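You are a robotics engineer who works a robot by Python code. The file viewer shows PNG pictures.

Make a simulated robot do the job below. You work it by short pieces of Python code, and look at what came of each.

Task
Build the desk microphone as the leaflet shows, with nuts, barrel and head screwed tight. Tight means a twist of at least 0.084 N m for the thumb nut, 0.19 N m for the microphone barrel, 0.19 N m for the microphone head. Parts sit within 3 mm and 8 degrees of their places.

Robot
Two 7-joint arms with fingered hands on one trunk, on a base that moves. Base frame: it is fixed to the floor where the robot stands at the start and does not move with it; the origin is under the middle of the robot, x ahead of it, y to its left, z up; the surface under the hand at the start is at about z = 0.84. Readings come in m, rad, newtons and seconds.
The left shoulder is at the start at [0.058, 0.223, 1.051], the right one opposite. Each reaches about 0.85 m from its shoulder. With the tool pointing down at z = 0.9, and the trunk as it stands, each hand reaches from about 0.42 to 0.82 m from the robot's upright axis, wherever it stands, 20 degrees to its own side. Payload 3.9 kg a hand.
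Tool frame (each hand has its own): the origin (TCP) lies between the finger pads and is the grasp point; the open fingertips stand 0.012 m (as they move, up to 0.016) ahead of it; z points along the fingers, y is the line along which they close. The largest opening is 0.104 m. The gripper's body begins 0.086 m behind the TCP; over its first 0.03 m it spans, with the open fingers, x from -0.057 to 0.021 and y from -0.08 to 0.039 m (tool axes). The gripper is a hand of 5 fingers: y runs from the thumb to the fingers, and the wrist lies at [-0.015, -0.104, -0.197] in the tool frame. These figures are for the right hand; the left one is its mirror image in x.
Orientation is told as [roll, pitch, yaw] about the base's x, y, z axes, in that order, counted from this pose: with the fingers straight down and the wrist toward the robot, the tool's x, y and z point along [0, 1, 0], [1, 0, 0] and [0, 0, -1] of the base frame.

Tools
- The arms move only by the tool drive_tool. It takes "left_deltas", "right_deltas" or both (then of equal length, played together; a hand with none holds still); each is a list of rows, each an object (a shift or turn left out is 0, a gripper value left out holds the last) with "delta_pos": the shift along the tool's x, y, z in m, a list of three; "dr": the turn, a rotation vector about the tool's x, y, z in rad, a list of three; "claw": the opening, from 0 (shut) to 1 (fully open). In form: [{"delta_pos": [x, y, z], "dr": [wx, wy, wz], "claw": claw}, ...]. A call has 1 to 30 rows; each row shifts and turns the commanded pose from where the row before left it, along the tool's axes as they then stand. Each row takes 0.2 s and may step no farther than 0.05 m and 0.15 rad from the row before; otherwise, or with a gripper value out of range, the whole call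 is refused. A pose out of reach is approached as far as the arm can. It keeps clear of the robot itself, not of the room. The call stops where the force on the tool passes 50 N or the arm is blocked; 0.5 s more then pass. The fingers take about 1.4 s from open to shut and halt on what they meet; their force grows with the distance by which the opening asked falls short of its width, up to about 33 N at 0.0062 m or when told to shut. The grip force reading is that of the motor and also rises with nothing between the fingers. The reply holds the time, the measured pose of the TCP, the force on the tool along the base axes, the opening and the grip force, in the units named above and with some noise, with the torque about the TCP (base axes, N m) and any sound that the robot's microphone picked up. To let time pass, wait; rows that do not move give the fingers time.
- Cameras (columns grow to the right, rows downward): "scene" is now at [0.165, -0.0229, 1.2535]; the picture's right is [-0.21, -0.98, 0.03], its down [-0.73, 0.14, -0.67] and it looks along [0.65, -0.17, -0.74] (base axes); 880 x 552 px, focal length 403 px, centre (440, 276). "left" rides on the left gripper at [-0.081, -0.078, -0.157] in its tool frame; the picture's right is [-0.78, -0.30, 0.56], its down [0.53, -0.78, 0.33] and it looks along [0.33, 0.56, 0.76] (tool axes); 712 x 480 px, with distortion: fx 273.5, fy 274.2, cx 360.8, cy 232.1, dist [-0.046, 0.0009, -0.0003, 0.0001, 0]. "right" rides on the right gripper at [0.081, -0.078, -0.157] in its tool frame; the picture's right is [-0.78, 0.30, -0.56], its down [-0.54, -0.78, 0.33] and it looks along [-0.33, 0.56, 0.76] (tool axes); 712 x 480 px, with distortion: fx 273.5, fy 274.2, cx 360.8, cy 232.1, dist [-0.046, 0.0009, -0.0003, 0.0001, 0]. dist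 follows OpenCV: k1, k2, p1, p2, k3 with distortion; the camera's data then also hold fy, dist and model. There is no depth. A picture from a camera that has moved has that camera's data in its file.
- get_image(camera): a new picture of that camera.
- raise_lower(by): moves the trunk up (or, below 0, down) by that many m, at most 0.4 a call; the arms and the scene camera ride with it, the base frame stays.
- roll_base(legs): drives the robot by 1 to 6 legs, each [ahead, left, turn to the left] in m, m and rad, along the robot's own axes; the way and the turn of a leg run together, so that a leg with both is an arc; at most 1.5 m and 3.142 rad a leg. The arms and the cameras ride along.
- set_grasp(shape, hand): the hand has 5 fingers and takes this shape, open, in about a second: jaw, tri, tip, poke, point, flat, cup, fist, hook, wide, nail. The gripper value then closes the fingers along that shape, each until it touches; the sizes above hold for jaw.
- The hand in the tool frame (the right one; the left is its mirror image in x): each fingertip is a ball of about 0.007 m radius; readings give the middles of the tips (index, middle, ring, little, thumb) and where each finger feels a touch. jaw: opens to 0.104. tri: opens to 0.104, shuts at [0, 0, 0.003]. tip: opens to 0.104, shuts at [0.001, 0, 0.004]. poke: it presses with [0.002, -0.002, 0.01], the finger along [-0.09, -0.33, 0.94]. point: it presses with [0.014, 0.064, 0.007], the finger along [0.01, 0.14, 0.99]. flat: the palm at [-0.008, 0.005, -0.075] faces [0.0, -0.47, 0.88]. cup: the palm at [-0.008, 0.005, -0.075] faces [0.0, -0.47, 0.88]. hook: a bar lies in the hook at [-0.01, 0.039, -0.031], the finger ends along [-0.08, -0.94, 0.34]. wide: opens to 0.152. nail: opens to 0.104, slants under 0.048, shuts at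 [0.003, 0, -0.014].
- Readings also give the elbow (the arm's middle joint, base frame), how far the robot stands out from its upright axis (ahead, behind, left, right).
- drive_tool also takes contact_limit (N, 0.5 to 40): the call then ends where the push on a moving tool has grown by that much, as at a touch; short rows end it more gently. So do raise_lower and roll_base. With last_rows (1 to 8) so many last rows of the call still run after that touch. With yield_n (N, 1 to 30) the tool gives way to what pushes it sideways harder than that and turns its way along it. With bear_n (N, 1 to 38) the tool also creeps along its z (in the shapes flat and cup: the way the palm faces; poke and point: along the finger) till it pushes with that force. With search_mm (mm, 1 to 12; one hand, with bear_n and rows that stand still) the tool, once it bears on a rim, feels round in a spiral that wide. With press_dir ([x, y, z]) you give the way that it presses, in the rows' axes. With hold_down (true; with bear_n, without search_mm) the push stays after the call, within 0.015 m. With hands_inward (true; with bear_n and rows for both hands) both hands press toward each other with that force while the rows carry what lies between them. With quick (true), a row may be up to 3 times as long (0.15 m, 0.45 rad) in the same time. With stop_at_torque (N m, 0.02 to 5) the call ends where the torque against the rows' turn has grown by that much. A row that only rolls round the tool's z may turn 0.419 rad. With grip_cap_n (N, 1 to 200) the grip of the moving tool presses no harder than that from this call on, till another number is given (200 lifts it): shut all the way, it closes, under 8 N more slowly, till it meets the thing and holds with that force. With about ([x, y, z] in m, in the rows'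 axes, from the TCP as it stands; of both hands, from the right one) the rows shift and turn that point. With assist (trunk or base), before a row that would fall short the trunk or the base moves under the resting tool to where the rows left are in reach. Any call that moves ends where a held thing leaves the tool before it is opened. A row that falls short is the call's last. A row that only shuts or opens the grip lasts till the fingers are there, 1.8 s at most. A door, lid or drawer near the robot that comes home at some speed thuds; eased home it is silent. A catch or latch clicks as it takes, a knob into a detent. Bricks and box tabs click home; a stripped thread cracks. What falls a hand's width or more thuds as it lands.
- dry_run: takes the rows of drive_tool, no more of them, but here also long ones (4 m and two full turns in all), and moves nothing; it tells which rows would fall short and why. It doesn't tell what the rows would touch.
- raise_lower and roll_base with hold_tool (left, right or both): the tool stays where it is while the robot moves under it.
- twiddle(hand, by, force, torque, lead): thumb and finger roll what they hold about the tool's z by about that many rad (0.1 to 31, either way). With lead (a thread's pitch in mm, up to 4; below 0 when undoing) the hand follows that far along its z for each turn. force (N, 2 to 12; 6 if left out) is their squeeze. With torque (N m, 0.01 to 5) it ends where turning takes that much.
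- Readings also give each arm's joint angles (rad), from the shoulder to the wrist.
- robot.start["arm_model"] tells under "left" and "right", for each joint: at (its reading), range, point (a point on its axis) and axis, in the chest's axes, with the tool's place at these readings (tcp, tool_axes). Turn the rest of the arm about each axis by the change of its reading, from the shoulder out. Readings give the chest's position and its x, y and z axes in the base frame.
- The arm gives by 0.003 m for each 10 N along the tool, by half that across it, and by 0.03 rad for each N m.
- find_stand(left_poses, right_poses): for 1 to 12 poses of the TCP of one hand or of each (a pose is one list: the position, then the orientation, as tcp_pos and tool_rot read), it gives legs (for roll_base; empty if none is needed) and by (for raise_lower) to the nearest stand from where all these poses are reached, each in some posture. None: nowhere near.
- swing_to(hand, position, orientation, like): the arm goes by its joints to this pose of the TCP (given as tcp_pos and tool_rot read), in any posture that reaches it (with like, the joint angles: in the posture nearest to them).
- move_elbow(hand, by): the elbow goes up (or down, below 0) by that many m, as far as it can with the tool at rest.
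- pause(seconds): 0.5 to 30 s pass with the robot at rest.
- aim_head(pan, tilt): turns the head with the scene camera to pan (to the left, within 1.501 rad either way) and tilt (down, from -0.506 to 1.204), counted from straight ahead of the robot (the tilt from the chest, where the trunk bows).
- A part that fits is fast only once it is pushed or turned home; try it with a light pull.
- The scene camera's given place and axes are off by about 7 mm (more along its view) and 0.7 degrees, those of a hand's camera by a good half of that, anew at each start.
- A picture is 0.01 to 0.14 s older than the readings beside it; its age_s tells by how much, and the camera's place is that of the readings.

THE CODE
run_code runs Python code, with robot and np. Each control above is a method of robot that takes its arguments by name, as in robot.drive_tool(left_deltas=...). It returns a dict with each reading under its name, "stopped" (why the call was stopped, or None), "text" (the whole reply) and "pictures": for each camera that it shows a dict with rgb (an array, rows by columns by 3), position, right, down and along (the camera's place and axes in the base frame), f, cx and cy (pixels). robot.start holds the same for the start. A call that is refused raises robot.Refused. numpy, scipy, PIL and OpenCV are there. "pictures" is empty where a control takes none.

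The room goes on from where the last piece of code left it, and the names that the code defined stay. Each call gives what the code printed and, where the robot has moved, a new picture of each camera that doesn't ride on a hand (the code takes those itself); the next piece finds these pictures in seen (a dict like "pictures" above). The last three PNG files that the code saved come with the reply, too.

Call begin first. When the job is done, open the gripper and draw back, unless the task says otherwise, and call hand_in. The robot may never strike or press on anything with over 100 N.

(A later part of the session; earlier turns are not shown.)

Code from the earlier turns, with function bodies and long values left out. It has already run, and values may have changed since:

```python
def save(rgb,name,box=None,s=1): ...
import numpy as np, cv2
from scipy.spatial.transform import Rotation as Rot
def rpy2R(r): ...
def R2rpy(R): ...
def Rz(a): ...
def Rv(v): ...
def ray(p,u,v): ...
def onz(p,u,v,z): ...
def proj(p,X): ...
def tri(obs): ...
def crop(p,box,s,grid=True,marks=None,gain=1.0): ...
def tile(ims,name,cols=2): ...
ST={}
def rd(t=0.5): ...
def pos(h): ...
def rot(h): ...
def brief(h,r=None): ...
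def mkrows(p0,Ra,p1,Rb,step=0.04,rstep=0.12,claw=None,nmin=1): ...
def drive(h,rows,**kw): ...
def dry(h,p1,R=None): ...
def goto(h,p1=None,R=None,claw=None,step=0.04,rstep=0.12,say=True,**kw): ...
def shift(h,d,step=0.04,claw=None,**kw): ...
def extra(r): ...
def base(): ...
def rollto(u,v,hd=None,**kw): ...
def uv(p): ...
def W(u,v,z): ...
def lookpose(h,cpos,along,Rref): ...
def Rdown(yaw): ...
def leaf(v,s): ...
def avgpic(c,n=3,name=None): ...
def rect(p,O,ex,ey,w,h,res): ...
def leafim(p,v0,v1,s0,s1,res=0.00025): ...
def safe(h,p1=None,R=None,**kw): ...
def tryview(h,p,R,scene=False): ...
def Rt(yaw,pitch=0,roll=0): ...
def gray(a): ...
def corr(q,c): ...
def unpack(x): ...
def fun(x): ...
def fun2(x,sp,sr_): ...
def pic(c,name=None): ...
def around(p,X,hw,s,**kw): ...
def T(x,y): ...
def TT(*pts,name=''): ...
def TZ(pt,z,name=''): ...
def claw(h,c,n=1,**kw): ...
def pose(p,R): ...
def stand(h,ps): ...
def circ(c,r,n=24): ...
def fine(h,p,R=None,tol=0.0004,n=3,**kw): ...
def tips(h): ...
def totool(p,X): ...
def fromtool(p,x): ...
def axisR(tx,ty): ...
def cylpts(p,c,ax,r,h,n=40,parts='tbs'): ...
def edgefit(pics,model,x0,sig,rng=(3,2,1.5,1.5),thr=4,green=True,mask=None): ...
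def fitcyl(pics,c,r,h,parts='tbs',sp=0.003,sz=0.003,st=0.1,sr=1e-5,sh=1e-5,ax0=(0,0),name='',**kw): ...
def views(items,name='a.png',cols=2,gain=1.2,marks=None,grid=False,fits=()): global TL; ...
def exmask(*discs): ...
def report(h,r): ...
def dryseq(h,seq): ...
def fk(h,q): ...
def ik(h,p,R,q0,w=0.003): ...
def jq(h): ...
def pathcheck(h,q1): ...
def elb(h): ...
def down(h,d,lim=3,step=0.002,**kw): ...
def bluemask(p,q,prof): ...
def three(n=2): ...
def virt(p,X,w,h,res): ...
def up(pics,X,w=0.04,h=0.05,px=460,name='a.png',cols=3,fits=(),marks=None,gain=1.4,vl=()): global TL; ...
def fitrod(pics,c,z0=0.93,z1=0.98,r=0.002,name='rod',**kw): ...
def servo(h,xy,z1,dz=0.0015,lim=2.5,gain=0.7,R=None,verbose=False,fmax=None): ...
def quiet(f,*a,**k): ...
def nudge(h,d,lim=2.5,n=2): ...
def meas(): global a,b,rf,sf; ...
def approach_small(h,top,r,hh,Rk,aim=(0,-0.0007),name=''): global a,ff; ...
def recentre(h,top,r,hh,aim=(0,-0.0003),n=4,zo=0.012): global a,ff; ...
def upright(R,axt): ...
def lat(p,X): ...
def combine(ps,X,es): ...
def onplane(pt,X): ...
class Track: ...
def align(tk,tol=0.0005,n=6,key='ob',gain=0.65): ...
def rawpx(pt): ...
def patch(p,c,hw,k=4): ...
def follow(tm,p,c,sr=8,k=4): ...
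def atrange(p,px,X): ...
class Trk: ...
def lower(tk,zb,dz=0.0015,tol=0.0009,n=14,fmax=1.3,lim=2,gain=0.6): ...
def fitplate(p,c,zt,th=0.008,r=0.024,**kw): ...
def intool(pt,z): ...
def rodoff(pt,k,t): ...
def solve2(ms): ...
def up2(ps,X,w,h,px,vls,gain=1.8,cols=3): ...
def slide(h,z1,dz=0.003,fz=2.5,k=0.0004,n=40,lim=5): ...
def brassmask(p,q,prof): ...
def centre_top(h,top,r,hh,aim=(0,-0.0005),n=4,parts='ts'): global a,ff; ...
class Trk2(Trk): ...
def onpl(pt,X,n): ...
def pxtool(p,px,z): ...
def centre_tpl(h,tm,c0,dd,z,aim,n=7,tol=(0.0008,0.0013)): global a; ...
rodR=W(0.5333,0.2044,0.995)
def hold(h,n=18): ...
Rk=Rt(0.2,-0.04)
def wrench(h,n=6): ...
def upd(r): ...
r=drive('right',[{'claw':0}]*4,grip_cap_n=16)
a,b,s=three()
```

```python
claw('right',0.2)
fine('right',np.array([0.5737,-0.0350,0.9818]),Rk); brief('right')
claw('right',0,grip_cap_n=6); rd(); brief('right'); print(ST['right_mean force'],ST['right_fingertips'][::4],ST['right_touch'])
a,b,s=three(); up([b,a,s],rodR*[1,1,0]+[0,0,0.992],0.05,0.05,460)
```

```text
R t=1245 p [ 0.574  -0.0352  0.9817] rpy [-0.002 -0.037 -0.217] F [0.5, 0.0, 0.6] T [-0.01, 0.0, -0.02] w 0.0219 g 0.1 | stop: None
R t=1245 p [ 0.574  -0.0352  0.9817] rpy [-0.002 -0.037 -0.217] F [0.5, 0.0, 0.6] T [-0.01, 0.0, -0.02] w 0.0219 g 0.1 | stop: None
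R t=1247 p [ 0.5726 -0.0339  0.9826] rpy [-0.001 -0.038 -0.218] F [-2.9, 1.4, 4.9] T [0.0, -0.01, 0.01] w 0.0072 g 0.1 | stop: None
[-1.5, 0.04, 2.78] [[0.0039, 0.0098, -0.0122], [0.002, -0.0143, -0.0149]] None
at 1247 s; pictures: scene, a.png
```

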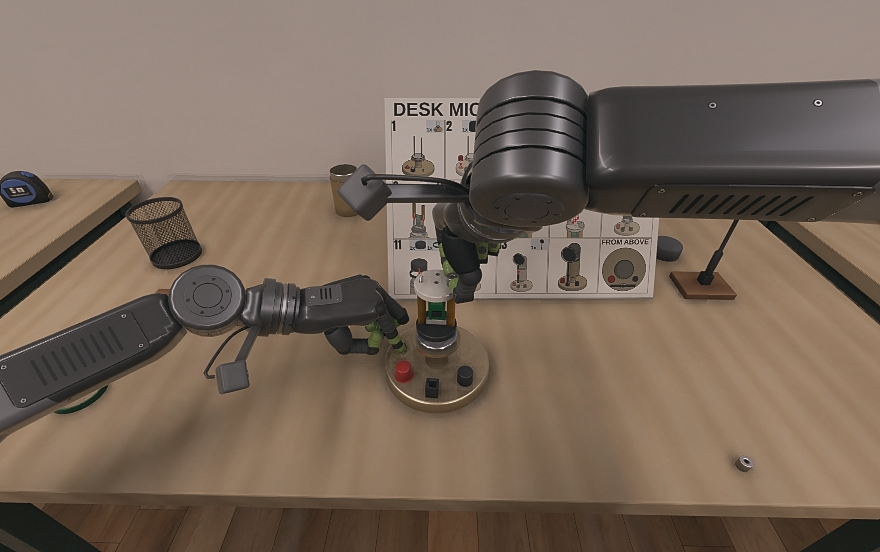

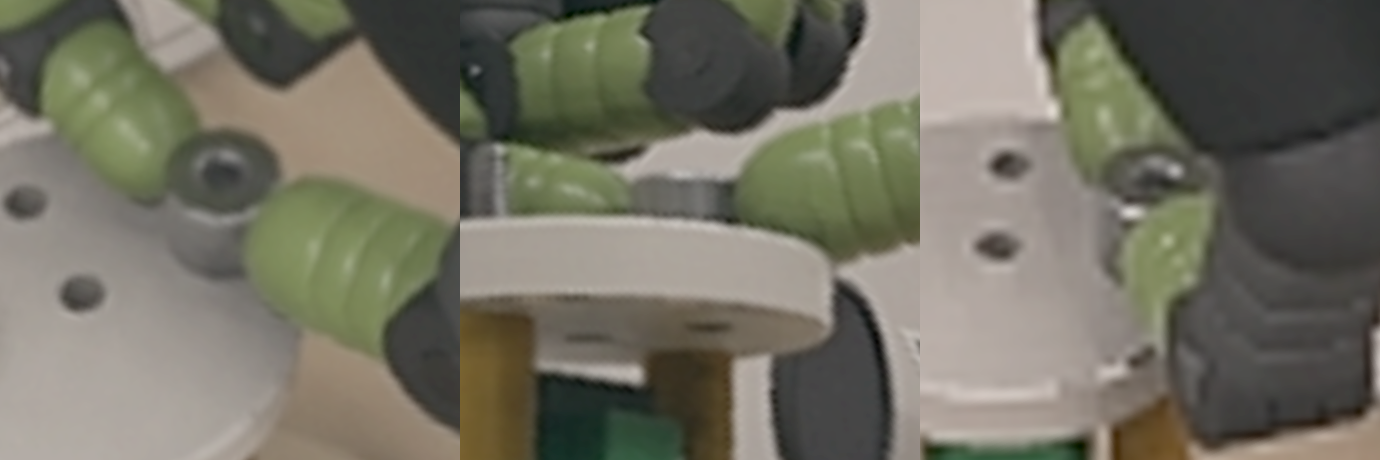

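```python
rd(1); brief('right'); print(ST['right_mean force'],ST['right_fingertips'][::4],ST['right_touch'])
shift('right',[0,0,0.0012]); rd(1); brief('right'); print(ST['right_mean force'],ST['right_fingertips'][::4],ST['right_touch'])
a,b,s=three(); up([b,a,s],rodR*[1,1,0]+[0,0,0.992],0.05,0.05,460)
```

```text
R t=1248 p [ 0.5725 -0.0338  0.9827] rpy [-0.001 -0.038 -0.218] F [-0.9, 0.2, 1.7] T [-0.02, -0.01, -0.02] w 0.0069 g 0.1 | stop: None
[-2.7, 1.03, 3.61] [[0.0041, 0.0109, -0.0119], [0.002, -0.0146, -0.014]] None
R t=1250 p [ 0.573  -0.0342  0.9827] rpy [-0.002 -0.035 -0.221] F [1.0, -0.4, 0.8] T [-0.02, -0.01, -0.03] w 0.006 g 5.9 | stop: None
[0.67, 0.14, 1.2] [[0.0037, 0.0083, -0.0119], [0.0028, -0.0148, -0.0145]] None
at 1250 s; pictures: scene, a.png
```

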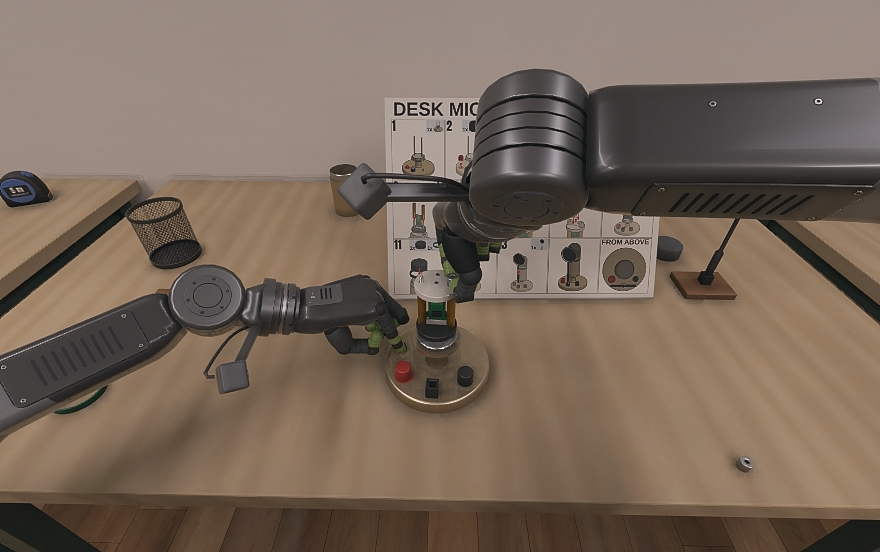

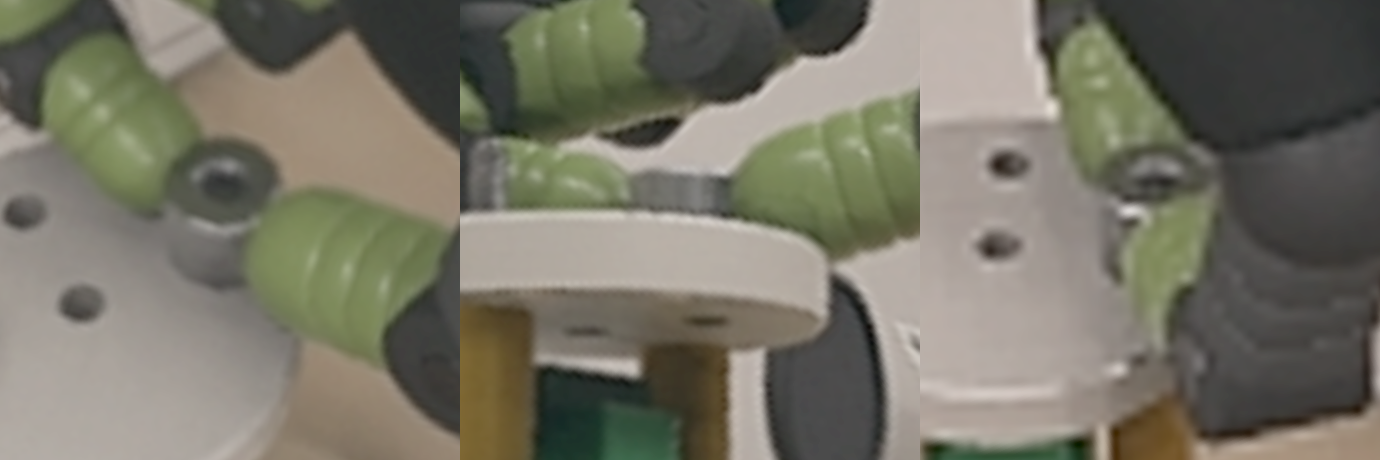

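```python
claw('right',0.2)
nudge('right',np.array([0,0,0.001]),lim=4); brief('right')
claw('right',0,grip_cap_n=6); rd(); brief('right'); print(ST['right_mean force'],ST['right_fingertips'][::4],ST['right_touch'])
a,b,s=three(); up([b,a,s],rodR*[1,1,0]+[0,0,0.992],0.05,0.05,460)
```

```text
R t=1252 p [ 0.5743 -0.0333  0.9826] rpy [-0.002 -0.035 -0.219] F [0.9, -0.6, 0.3] T [0.01, -0.01, 0.0] w 0.0203 g 0.1 | stop: None
R t=1254 p [ 0.5739 -0.0335  0.9826] rpy [-0.002 -0.035 -0.219] F [-1.1, 1.3, -1.1] T [0.01, -0.03, 0.0] w 0.0071 g 6.1 | stop: None
[-1.22, 0.38, -0.2] [[0.0043, 0.009, -0.0128], [0.0024, -0.0138, -0.0144]] [[0.0029, 0.0034, -0.0105], None, None, None, [0.0015, -0.0089, -0.0126]]
at 1254 s; pictures: scene, a.png
```

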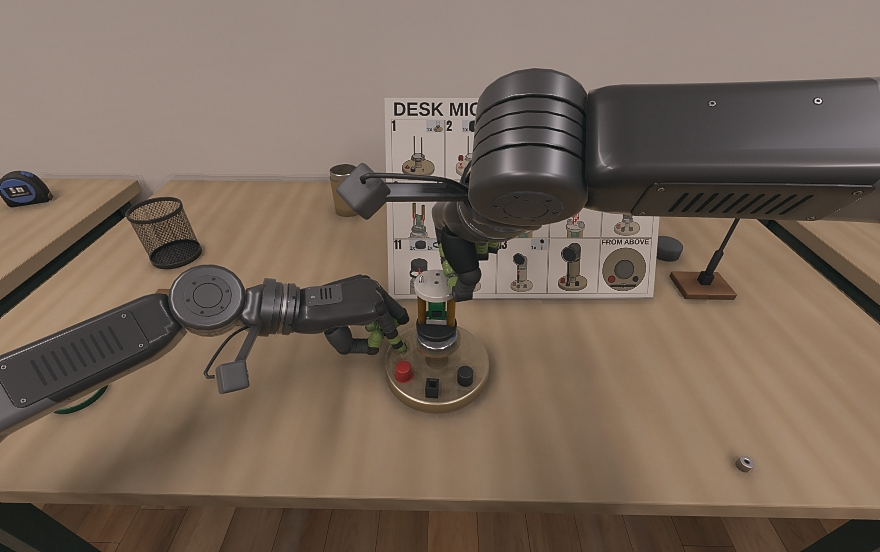

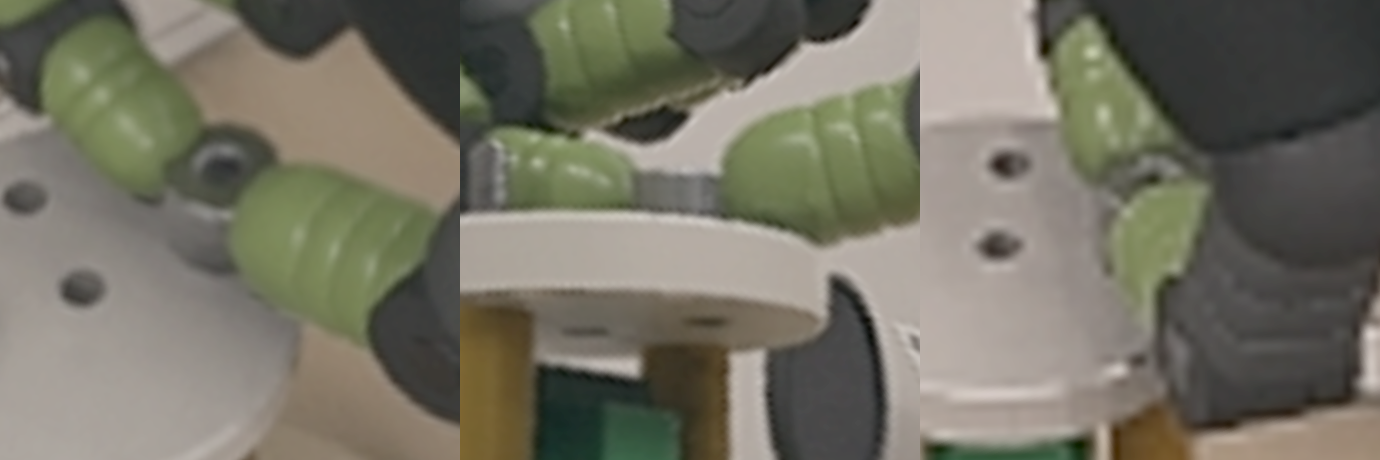

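```python
r=upd(robot.twiddle(hand='right',by=3,force=10,torque=0.12,lead=0.7)); report('right',r); print(ST['left_mean force'],ST.get('left_still pressing with'))
a,b,s=three(); up([b,a,s],rodR*[1,1,0]+[0,0,0.992],0.05,0.05,460)
```

```text
the twist at the wrist rose to the torque asked for ['left_still pressing with: 18', 'fingers rolled: 2.077', 'strokes: 4']
at [0.5342 0.2053 0.9801] rpy [ 0.048 -0.015 -1.464] F [-1.8  2.7 -0.8] w 0.0118 g 0.0
[0.15, 1.11, 17.02] 18
at 1277 s; pictures: scene, a.png
```

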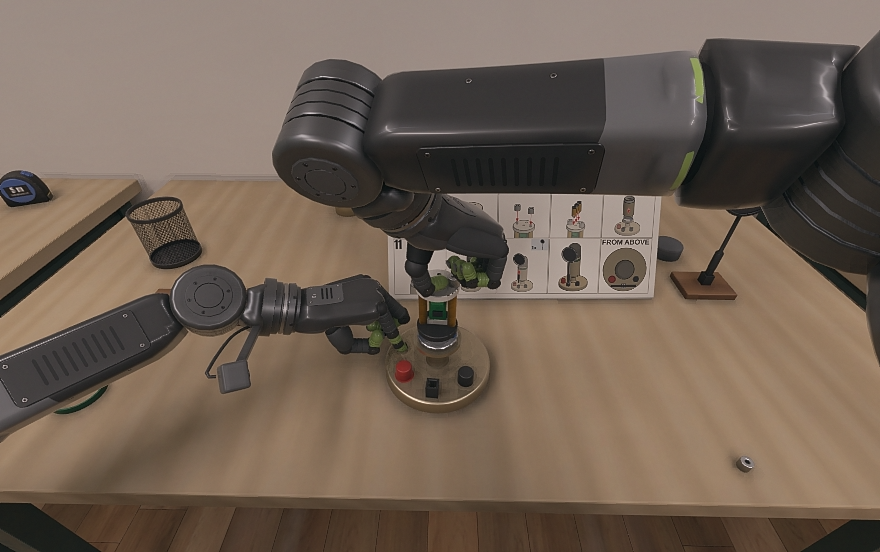

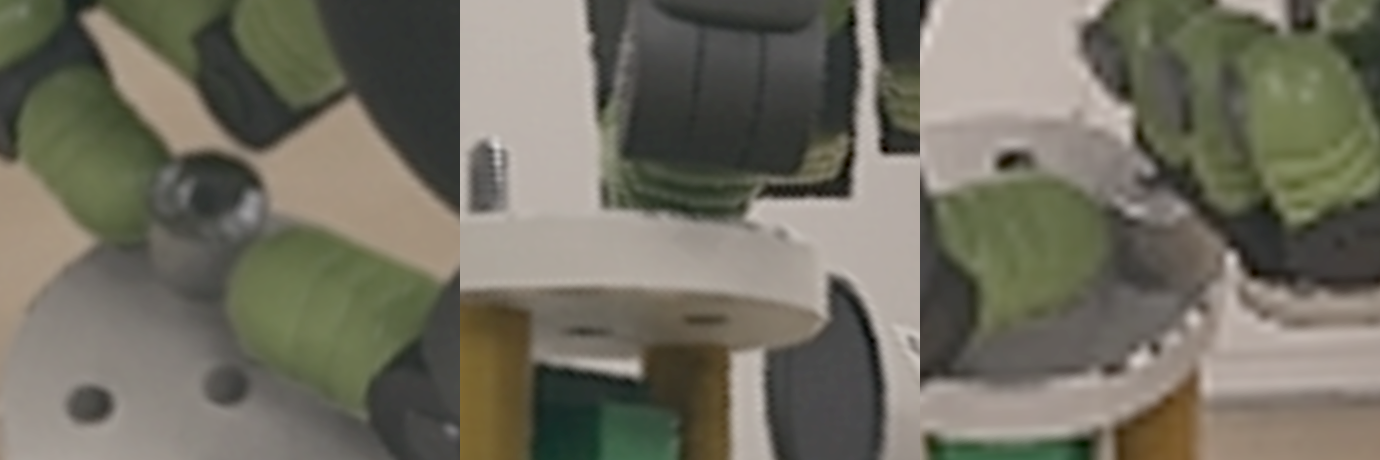

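```python
claw('right',0.22); rd(); brief('right'); print(ST['right_mean force'])
nudge('right',np.array([0,0,0.002]),lim=4); brief('right')
a,b,s=three(); up([b,a,s],rodR*[1,1,0]+[0,0,0.992],0.05,0.05,460)
```

```text
R t=1278 p [ 0.5711 -0.031   0.9807] rpy [ 0.041 -0.012 -1.464] F [1.5, -1.8, 1.8] T [0.08, 0.03, -0.01] w 0.0216 g 0.1 | stop: None
[0.5, -0.8, 1.54]
R t=1279 p [ 0.5713 -0.0311  0.981 ] rpy [ 0.039 -0.016 -1.464] F [0.3, 0.0, 1.0] T [-0.01, 0.01, -0.02] w 0.0228 g 0.1 | stop: None
at 1279 s; pictures: scene, a.png
```

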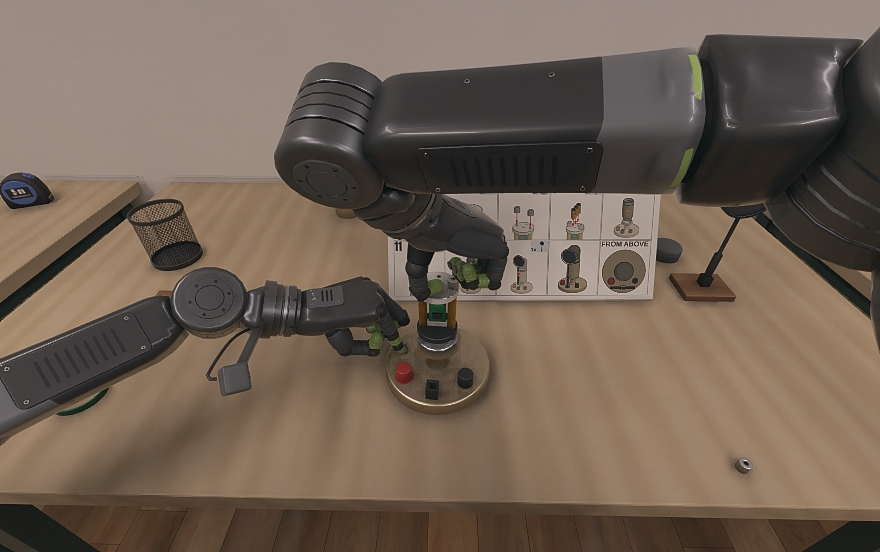

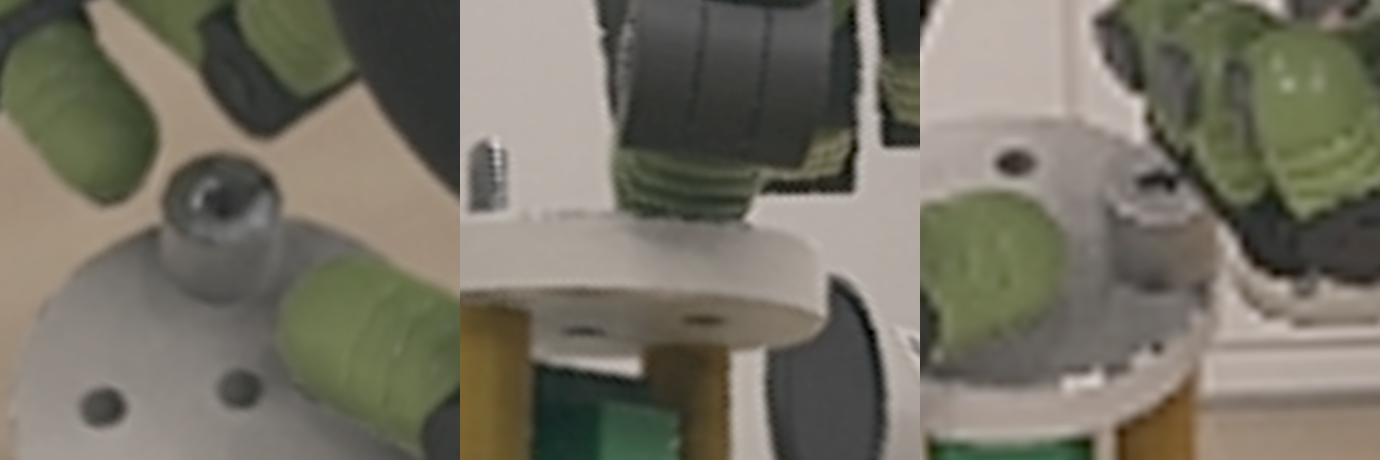

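```python
nudge('right',np.array([0,0,0.001]),lim=4); rd(); brief('right'); print(ST['right_mean force'])
F0,T0,sd=wrench('right',8); print('free',F0.round(2),T0.round(3),sd.round(3))
claw('right',0,grip_cap_n=6); rd(); brief('right'); print(ST['right_mean force'],ST['right_fingertips'][::4],ST['right_touch'])
a,b,s=three(); up([b,a,s],rodR*[1,1,0]+[0,0,0.992],0.05,0.05,460)
```

```text
R t=1281 p [ 0.571  -0.03    0.9816] rpy [ 0.039 -0.016 -1.464] F [0.3, 0.0, -0.6] T [0.0, 0.01, 0.01] w 0.0229 g 0.0 | stop: None
[-0.14, -0.15, 0.19]
free [ 0.04 -0.06 -0.07] [-0.001  0.001  0.006] [0.016 0.008 0.007]
R t=1287 p [ 0.5708 -0.0307  0.982 ] rpy [ 0.039 -0.016 -1.465] F [0.4, -2.7, 0.1] T [-0.03, 0.01, 0.03] w 0.0081 g 5.4 | stop: None
[0.26, -2.39, 0.6] [[0.0028, 0.0105, -0.0133], [0.0036, -0.0132, -0.0147]] [[0.001, 0.0063, -0.0093], None, None, None, [0.0017, -0.0068, -0.0145]]
at 1287 s; pictures: scene, a.png
```

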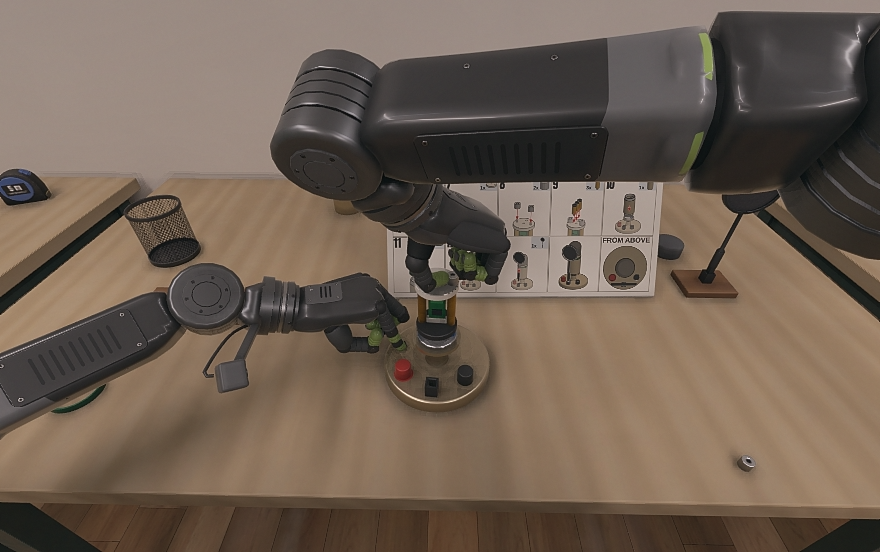

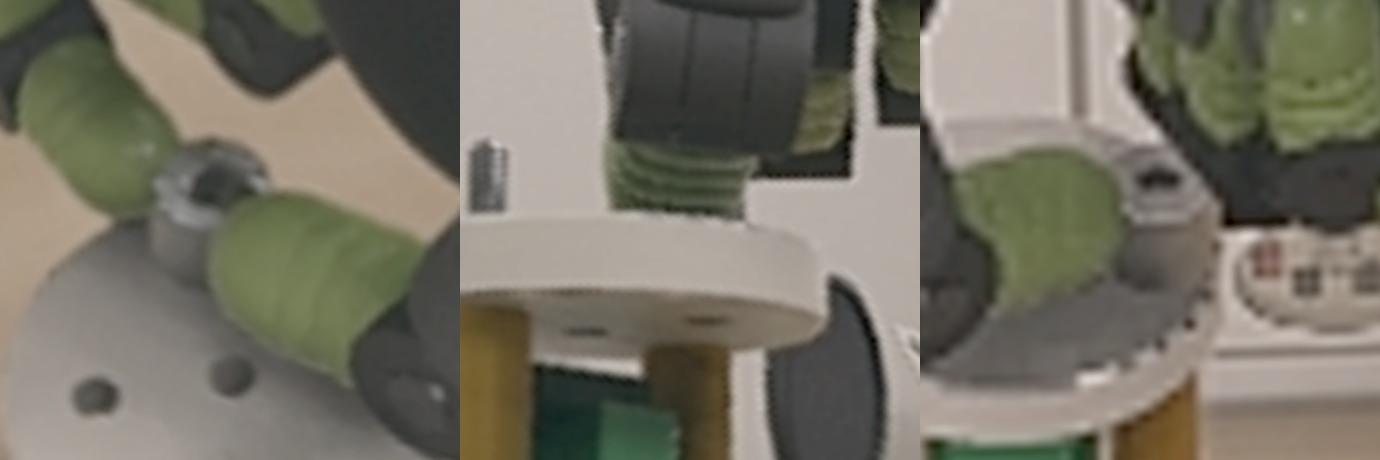

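```python
def relax(h,k=0.00025,n=3,tol=1.0):
    for i in range(n):
        F=np.array(ST[h+'_mean force'])
        if np.linalg.norm(F)<tol: break
        d=np.clip(k*F,-0.0008,0.0008)
        drive(h,[{'delta_pos':[float(x) for x in rot(h).T@d]},{},{},{}])
def axt(h,ax,n=4):
    F,Tq,sd=wrench(h,n); r_=rot(h)@np.array(ax)
    return (Tq-np.cross(r_,F))[2],F
def twist(h,ax,goal,step=0.04,n=12,k=0.0002,T0=0):
    for i in range(n):
        F=np.array(ST[h+'_mean force']); d=np.clip(k*F,-0.0006,0.0006)
        r=drive(h,[{'dr':[0,0,step],'delta_pos':[float(x) for x in rot(h).T@d]},{},{}],about=[float(x) for x in ax])
        tq,F=axt(h,ax,3); tq-=T0
        print(i,'yaw %.3f tq %.3f'%(ST[h+'_tool_rot'][2],tq),F.round(1),'w',ST[h+'_grip_width'],'g',ST[h+'_finger_force'],r['stopped'],[l for l in r['text'].split('\n') if 'heard' in l])
        if tq>goal or r['stopped']: return tq
relax('right'); print(ST['right_mean force'])
drive('right',[{'claw':0}]*4,grip_cap_n=20); rd(); brief('right'); print(ST['right_mean force'],ST['right_fingertips'][::4],ST['right_touch'])
relax('right'); print(ST['right_mean force'],axt('right',[0.002,-0.001,0]))
```

```text
[-0.2, 0.08, 0.28]
R t=1292 p [ 0.5717 -0.0333  0.9819] rpy [ 0.041 -0.013 -1.464] F [1.6, -0.4, 0.1] T [-0.02, 0.03, 0.04] w 0.0073 g 12.4 | stop: None
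[1.95, -0.88, -0.13] [[0.0028, 0.0101, -0.0129], [0.003, -0.0137, -0.0154]] [[0.0, 0.005, -0.0082], None, None, None, [0.001, -0.0082, -0.0126]]
[0.55, -1.35, -0.21] (np.float64(0.07235753913875645), array([ 6.6  ,  0.335, -0.015]))
at 1298 s; pictures: scene
```

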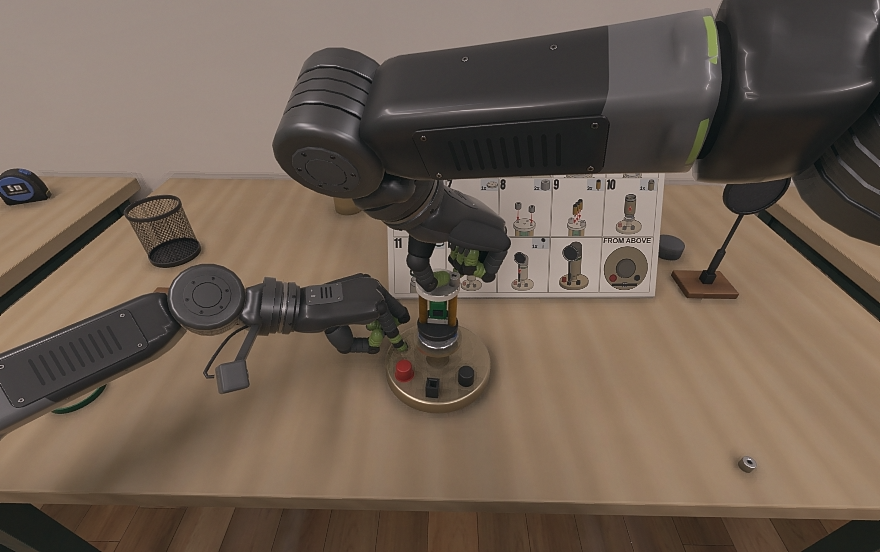

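```python
rd(); brief('right'); brief('left'); print(ST['right_mean force'],ST['left_mean force'],ST['right_fingertips'][::4],ST['right_touch'],ST['chest position'],ST['right_joint angles'])
a,b,s=three(); up([b,a,s],rodR*[1,1,0]+[0,0,0.992],0.05,0.05,460)
```

```text
R t=1298 p [ 0.5733 -0.0311  0.9824] rpy [ 0.044 -0.012 -1.463] F [8.2, 0.8, 0.7] T [-0.03, 0.04, 0.07] w 0.0055 g 19.8 | stop: None
L t=1298 p [0.6157 0.0264 0.8651] rpy [ 0.004 -0.566 -1.723] F [-0.8, 0.5, 17.9] T [-0.08, 0.04, -0.01] w 0.0001 g 0.0 | stop: None
[7.78, 0.39, -0.1] [-0.71, 0.56, 18.09] [[0.0042, 0.009, -0.0122], [0.0013, -0.0136, -0.0155]] [[-0.0004, 0.0042, -0.0072], None, None, None, [-0.0013, -0.0075, -0.0091]] [0.1349, 0.1779, 1.0509] [2.323, 0.049, -1.861, 1.492, 1.679, -1.84, 2.344]
at 1298 s; pictures: scene, a.png
```

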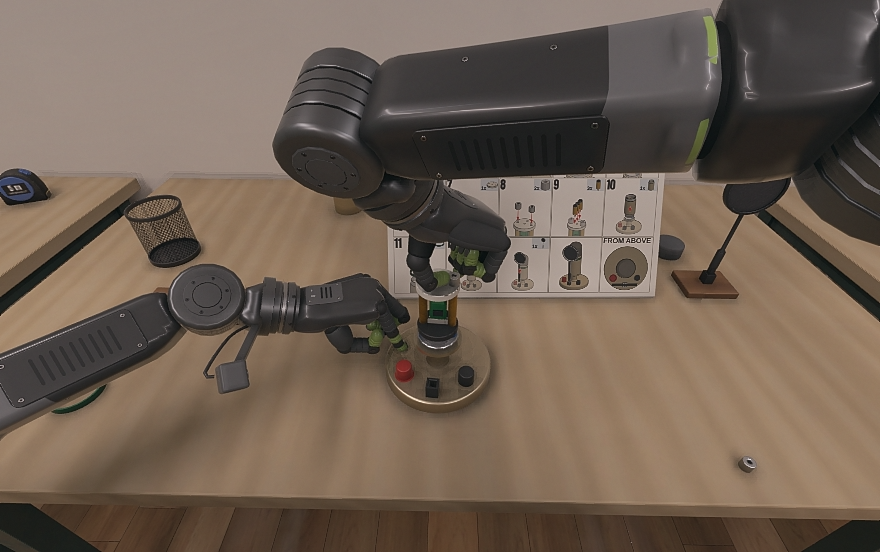

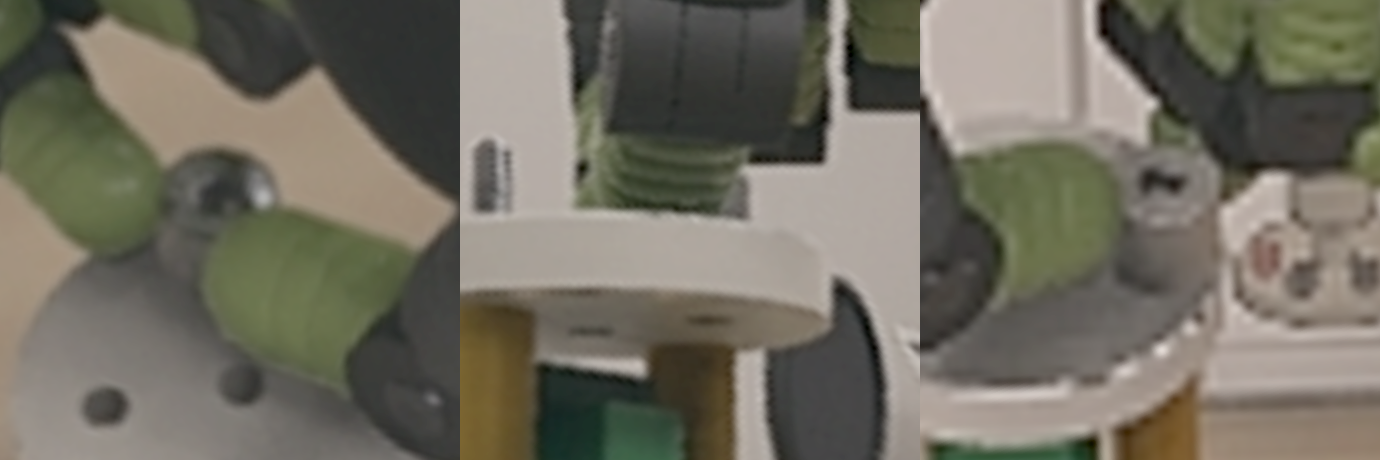

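```python
claw('right',0.2); rd(); brief('right')
b=avgpic('right',2); a,b,s=three(); up([b,a,s],rodR*[1,1,0]+[0,0,0.992],0.05,0.05,460)
print(ST['right_fingertips'][::4])
```

```text
R t=1301 p [ 0.5737 -0.0311  0.9822] rpy [ 0.041 -0.014 -1.462] F [0.4, 0.2, 0.4] T [-0.03, -0.01, 0.01] w 0.0211 g 0.1 | stop: None
[[0.0018, 0.0171, -0.0144], [0.0025, -0.0192, -0.0154]]
at 1301 s; pictures: scene, a.png
```

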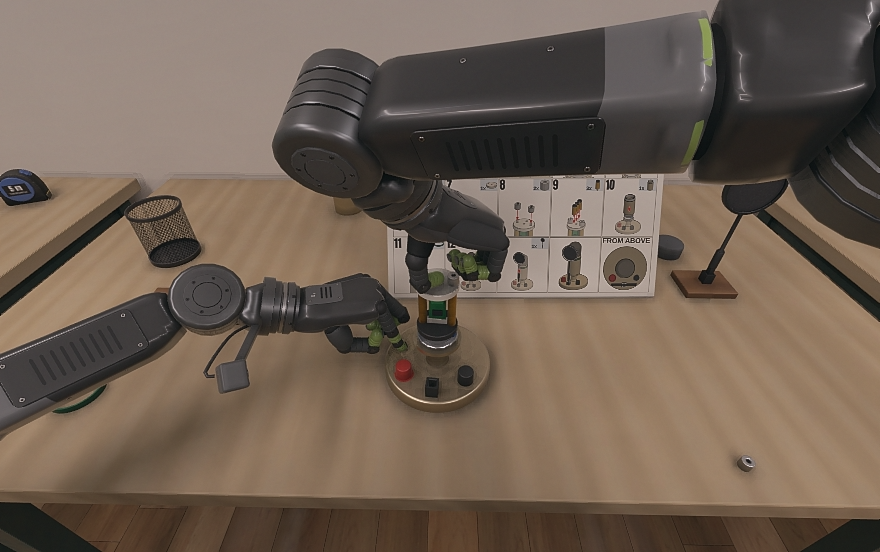

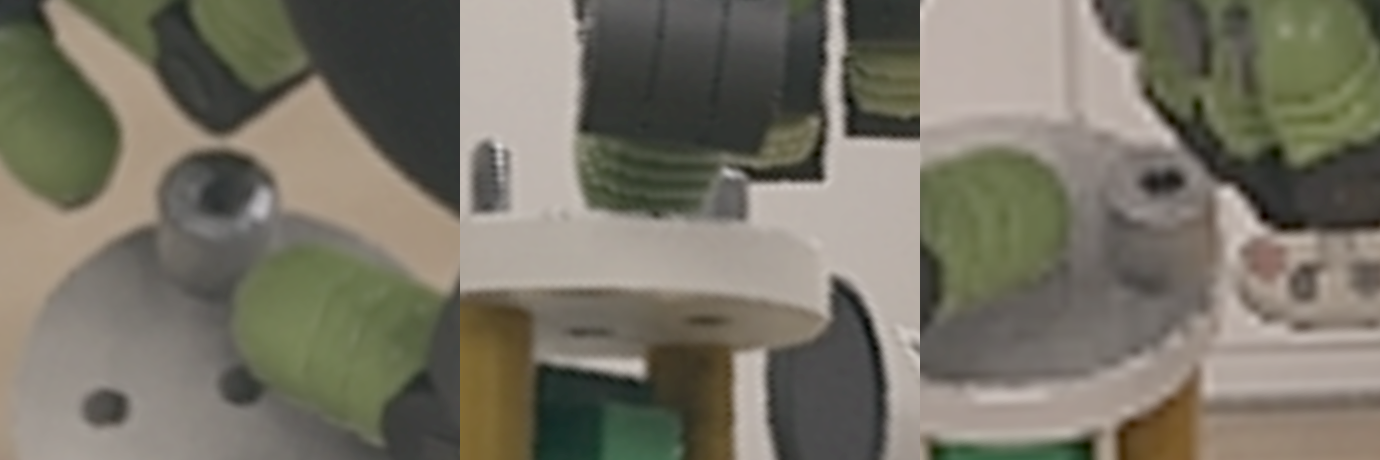

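```python
print(intool((217,192),-0.0155))
X=TT((217,192),(1161,183)); print(totool(b,X))
cN=rawpx((217,195)); tmN=patch(b,cN,8); dN=rawpx((217,192))-cN
def nutpos(h='right',z=-0.0152):
    global cN
    p=avgpic(h,1); cN,mx=follow(tmN,p,cN,8); x=pxtool(p,cN+dN,z); return x,mx
def centre_nut(h='right',aim=(0.0032,-0.0016),z=-0.0152,n=6,tol=0.0006):
    for i in range(n):
        x,mx=nutpos(h,z); e=x[:2]-aim; print((e*1000).round(1),round(mx,2),pos(h))
        if np.linalg.norm(e)<tol: break
        nudge(h,rot(h)@np.r_[0.7*e,0],lim=3)
centre_nut()
a,b,s=three(); up([b,a,s],rodR*[1,1,0]+[0,0,0.992],0.05,0.05,460)
```

```text
[-0.0023  0.0002 -0.0155]
 [0.5344 0.2032 0.9977] [0.0, 0.0]
[-0.0022  0.     -0.0156]
[-5.7  1.9] 1.0 [ 0.5737 -0.0311  0.9822]
[ 1.  -1.2] 0.54 [ 0.5672 -0.0343  0.9824]
[ 0.1 -0.1] 0.82 [ 0.5686 -0.0335  0.9825]
at 1304 s; pictures: scene, a.png
```

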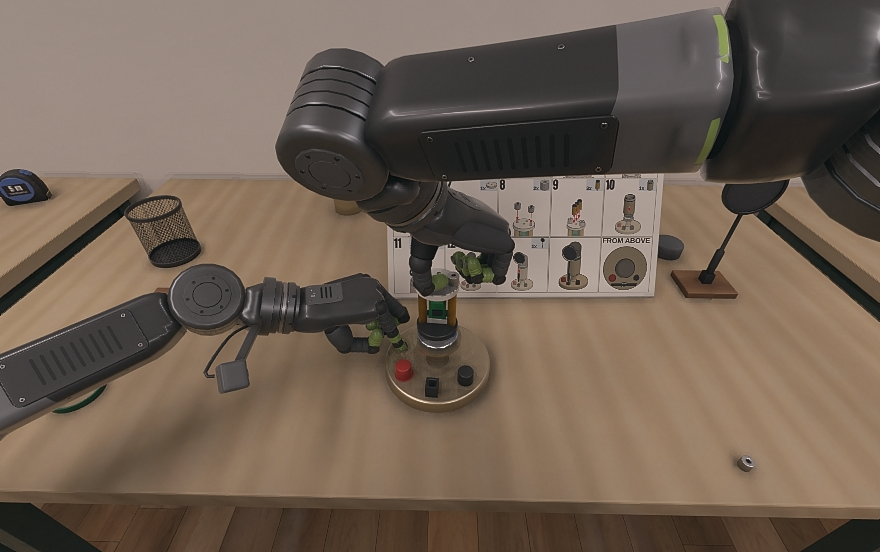

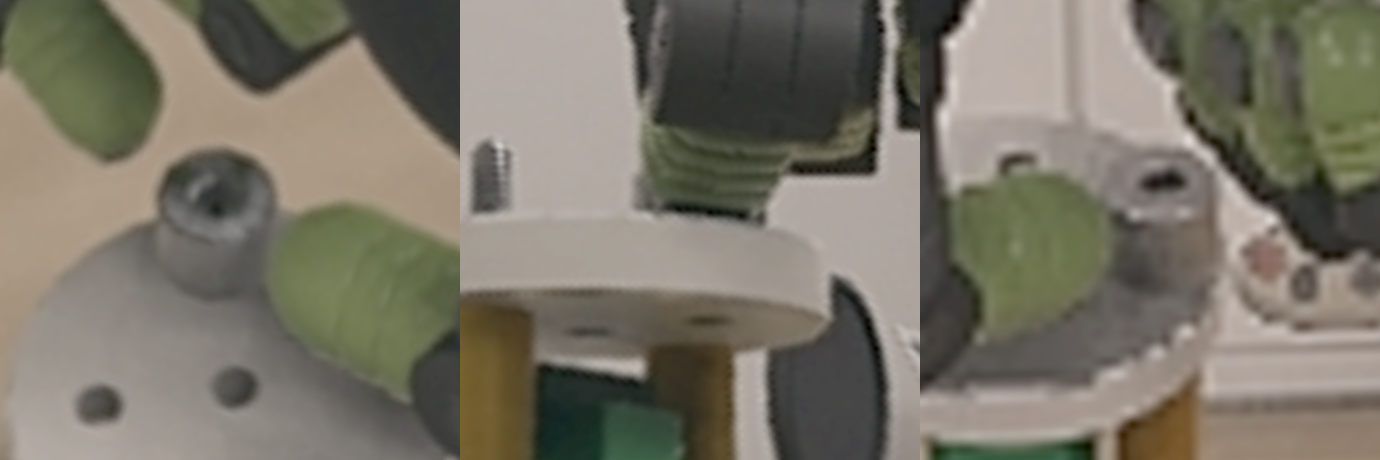

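```python
claw('right',0,grip_cap_n=6); rd(); brief('right'); print(ST['right_mean force'],ST['right_fingertips'][::4],ST['right_touch'])
drive('right',[{'claw':0}]*6,grip_cap_n=18); rd(1); brief('right'); print(ST['right_mean force'],ST['right_fingertips'][::4],ST['right_touch'])
print(axt('right',[0.003,-0.0015,0]), ST['right_finger_force'], nutpos())
```

```text
R t=1306 p [ 0.5685 -0.0335  0.9828] rpy [ 0.043 -0.013 -1.461] F [-0.9, 0.1, 1.0] T [-0.02, -0.03, 0.04] w 0.007 g 6.4 | stop: None
[-0.25, -0.43, 0.8] [[0.0042, 0.0101, -0.013], [0.0014, -0.0142, -0.0159]] [[0.0034, 0.0054, -0.0115], None, None, None, [0.0042, -0.008, -0.0141]]
R t=1308 p [ 0.5685 -0.0336  0.9829] rpy [ 0.043 -0.013 -1.461] F [-1.1, -1.2, 1.8] T [0.0, -0.03, 0.06] w 0.0058 g 17.9 | stop: None
[-0.71, -0.8, 1.52] [[0.0032, 0.0089, -0.0128], [0.0019, -0.0128, -0.0146]] [[0.0026, 0.0037, -0.0088], None, None, None, [0.0045, -0.0074, -0.01]]
(np.float64(0.03361069397995086), array([-0.4875, -0.71  ,  1.755 ])) 18.0 (array([ 0.0036, -0.0021, -0.0152]), 0.46585413813591003)
at 1310 s; pictures: scene
```

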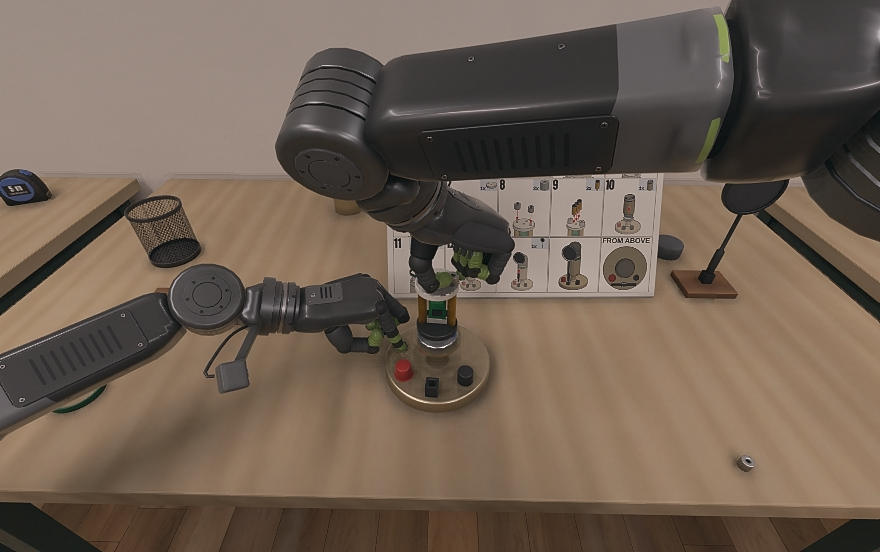

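```python
print(ST.get("right joints allow a turn about the tool's z of"))
twist('right',[0.0035,-0.0018,-0.012],0.125,step=0.04,n=6,k=0)
a,b,s=three(); up([b,a,s],rodR*[1,1,0]+[0,0,0.992],0.07,0.06,460)
```

```text
[1.222, -4.189]
0 yaw -1.504 tq 0.034 [-0.9 -1.   2.5] w 0.0059 g 18.1 None []
1 yaw -1.544 tq 0.050 [ 2.3 -0.8  2.1] w 0.0056 g 18.3 None []
2 yaw -1.574 tq 0.031 [-0.5 -0.5  1.7] w 0.0054 g 17.9 None []
3 yaw -1.618 tq 0.067 [-0.7  0.5  1.7] w 0.0054 g 17.8 None []
4 yaw -1.660 tq 0.071 [-0.5  0.3  1.8] w 0.0053 g 18.3 None []
5 yaw -1.699 tq 0.055 [-2.5 -1.8  1.7] w 0.0053 g 17.6 None []
at 1324 s; pictures: scene, a.png
```

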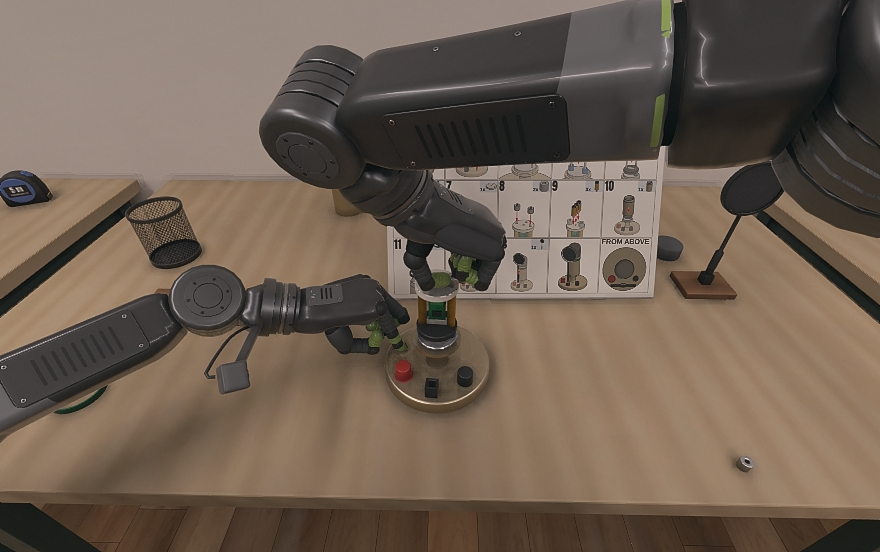

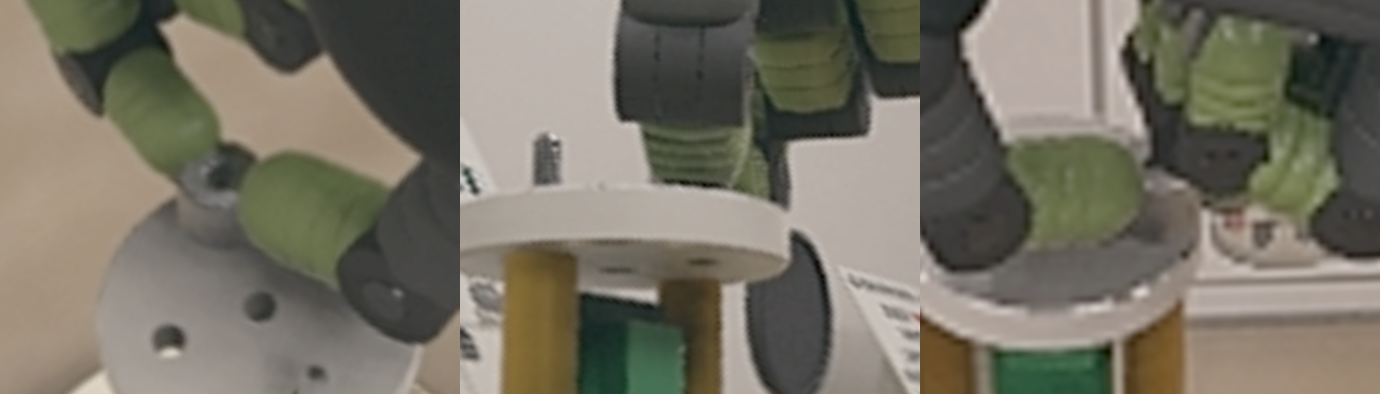

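```python
claw('right',0.24); nudge('right',np.array([0,0,0.003]),lim=5)
rv=Rot.from_matrix(rot('right').T@Rt(0.2,-0.03)).as_rotvec(); n=int(np.ceil(np.linalg.norm(rv)/0.1))
r=drive('right',[{'dr':[float(x) for x in rv/n]}]*n,about=[0.003,-0.0015,-0.012],contact_limit=3); print(r['stopped']); brief('right')
fine('right',np.r_[pos('right')[:2],0.9835],rot('right'))
a,b,s=three(); up([b,a,s],rodR*[1,1,0]+[0,0,0.992],0.05,0.05,460)
```

```text
None
R t=1330 p [ 0.5724 -0.0342  0.9866] rpy [ 0.008 -0.024 -0.22 ] F [0.6, -0.3, -0.5] T [0.0, 0.02, 0.04] w 0.0256 g 0.0 | stop: None
R t=1334 p [ 0.5728 -0.0329  0.9831] rpy [-0.002 -0.022 -0.222] F [-0.3, 0.3, -0.1] T [0.04, 0.0, 0.07] w 0.0256 g 0.1 | stop: None
at 1334 s; pictures: scene, a.png
```

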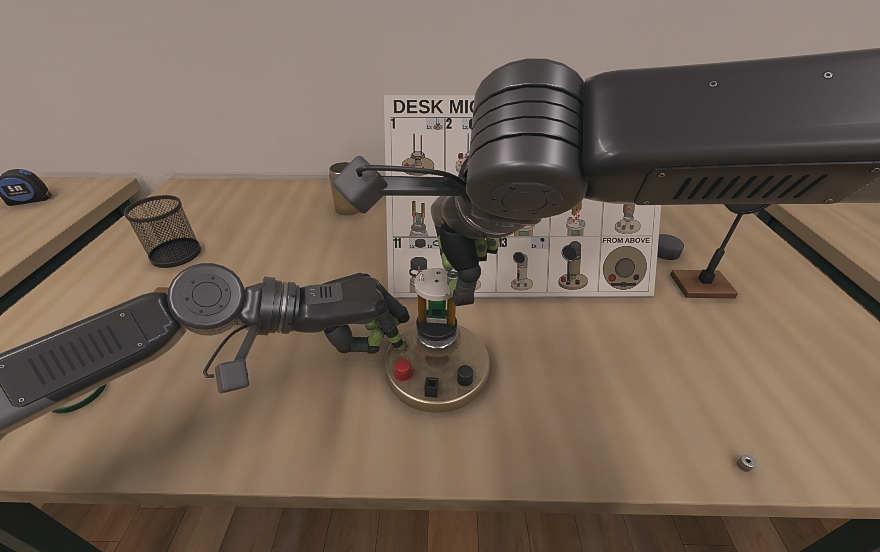

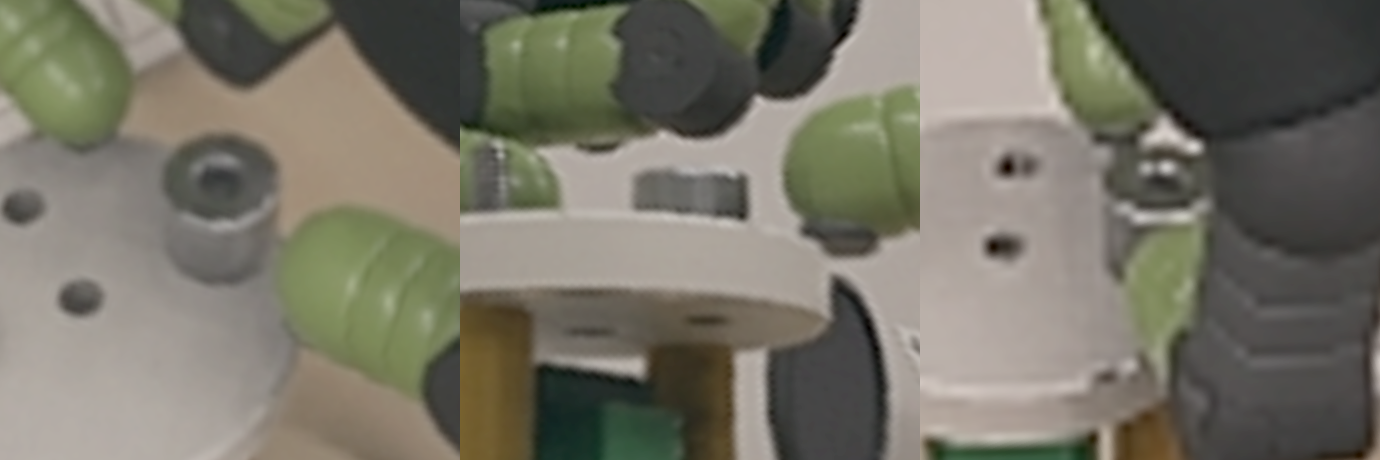

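```python
print(intool((220,178),-0.0145))
cN=rawpx((220,190)); tmN=patch(b,cN,7); dN=rawpx((220,178))-cN
centre_nut(z=-0.0145)
F0,T0,sd=wrench('right',8); print('free',F0.round(2),T0.round(3),sd.round(3))
claw('right',0,grip_cap_n=6); rd(); brief('right'); print(ST['right_mean force'],ST['right_fingertips'][::4],ST['right_touch'])
drive('right',[{'claw':0}]*6,grip_cap_n=18); rd(1); brief('right'); print(ST['right_mean force'],ST['right_fingertips'][::4],ST['right_touch'])
a,b,s=three(); up([b,a,s],rodR*[1,1,0]+[0,0,0.992],0.05,0.05,460)
```

```text
[ 0.0013 -0.     -0.0145]
[-1.9  1.6] 1.0 [ 0.5728 -0.0329  0.9831]
[-0.4 -0.8] 0.95 [ 0.574  -0.0359  0.9824]
[1.8 0.4] 0.96 [ 0.5722 -0.0358  0.9834]
[0.2 0.2] 0.96 [ 0.5735 -0.0359  0.9822]
free [-0.09 -0.08  0.08] [ 0.004 -0.002 -0.004] [0.023 0.02  0.014]
R t=1344 p [ 0.5746 -0.0342  0.9838] rpy [ 0.    -0.022 -0.222] F [-0.3, -0.5, 0.9] T [0.04, -0.04, -0.03] w 0.0075 g 5.9 | stop: None
[-0.1, -0.69, 0.62] [[0.0043, 0.0078, -0.0127], [0.0036, -0.0144, -0.0151]] [[0.0054, 0.0032, -0.0116], None, None, None, [0.002, -0.0104, -0.0146]]
R t=1347 p [ 0.5722 -0.0334  0.9843] rpy [ 0.    -0.025 -0.223] F [-2.2, -0.4, 1.6] T [0.02, -0.05, -0.05] w 0.005 g 17.8 | stop: None
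[-2.27, -0.4, 2.25] [[0.0043, 0.0078, -0.0127], [0.0031, -0.0139, -0.0151]] [[0.004, 0.0024, -0.009], None, None, None, [0.0022, -0.0093, -0.0113]]
at 1347 s; pictures: scene, a.png
```

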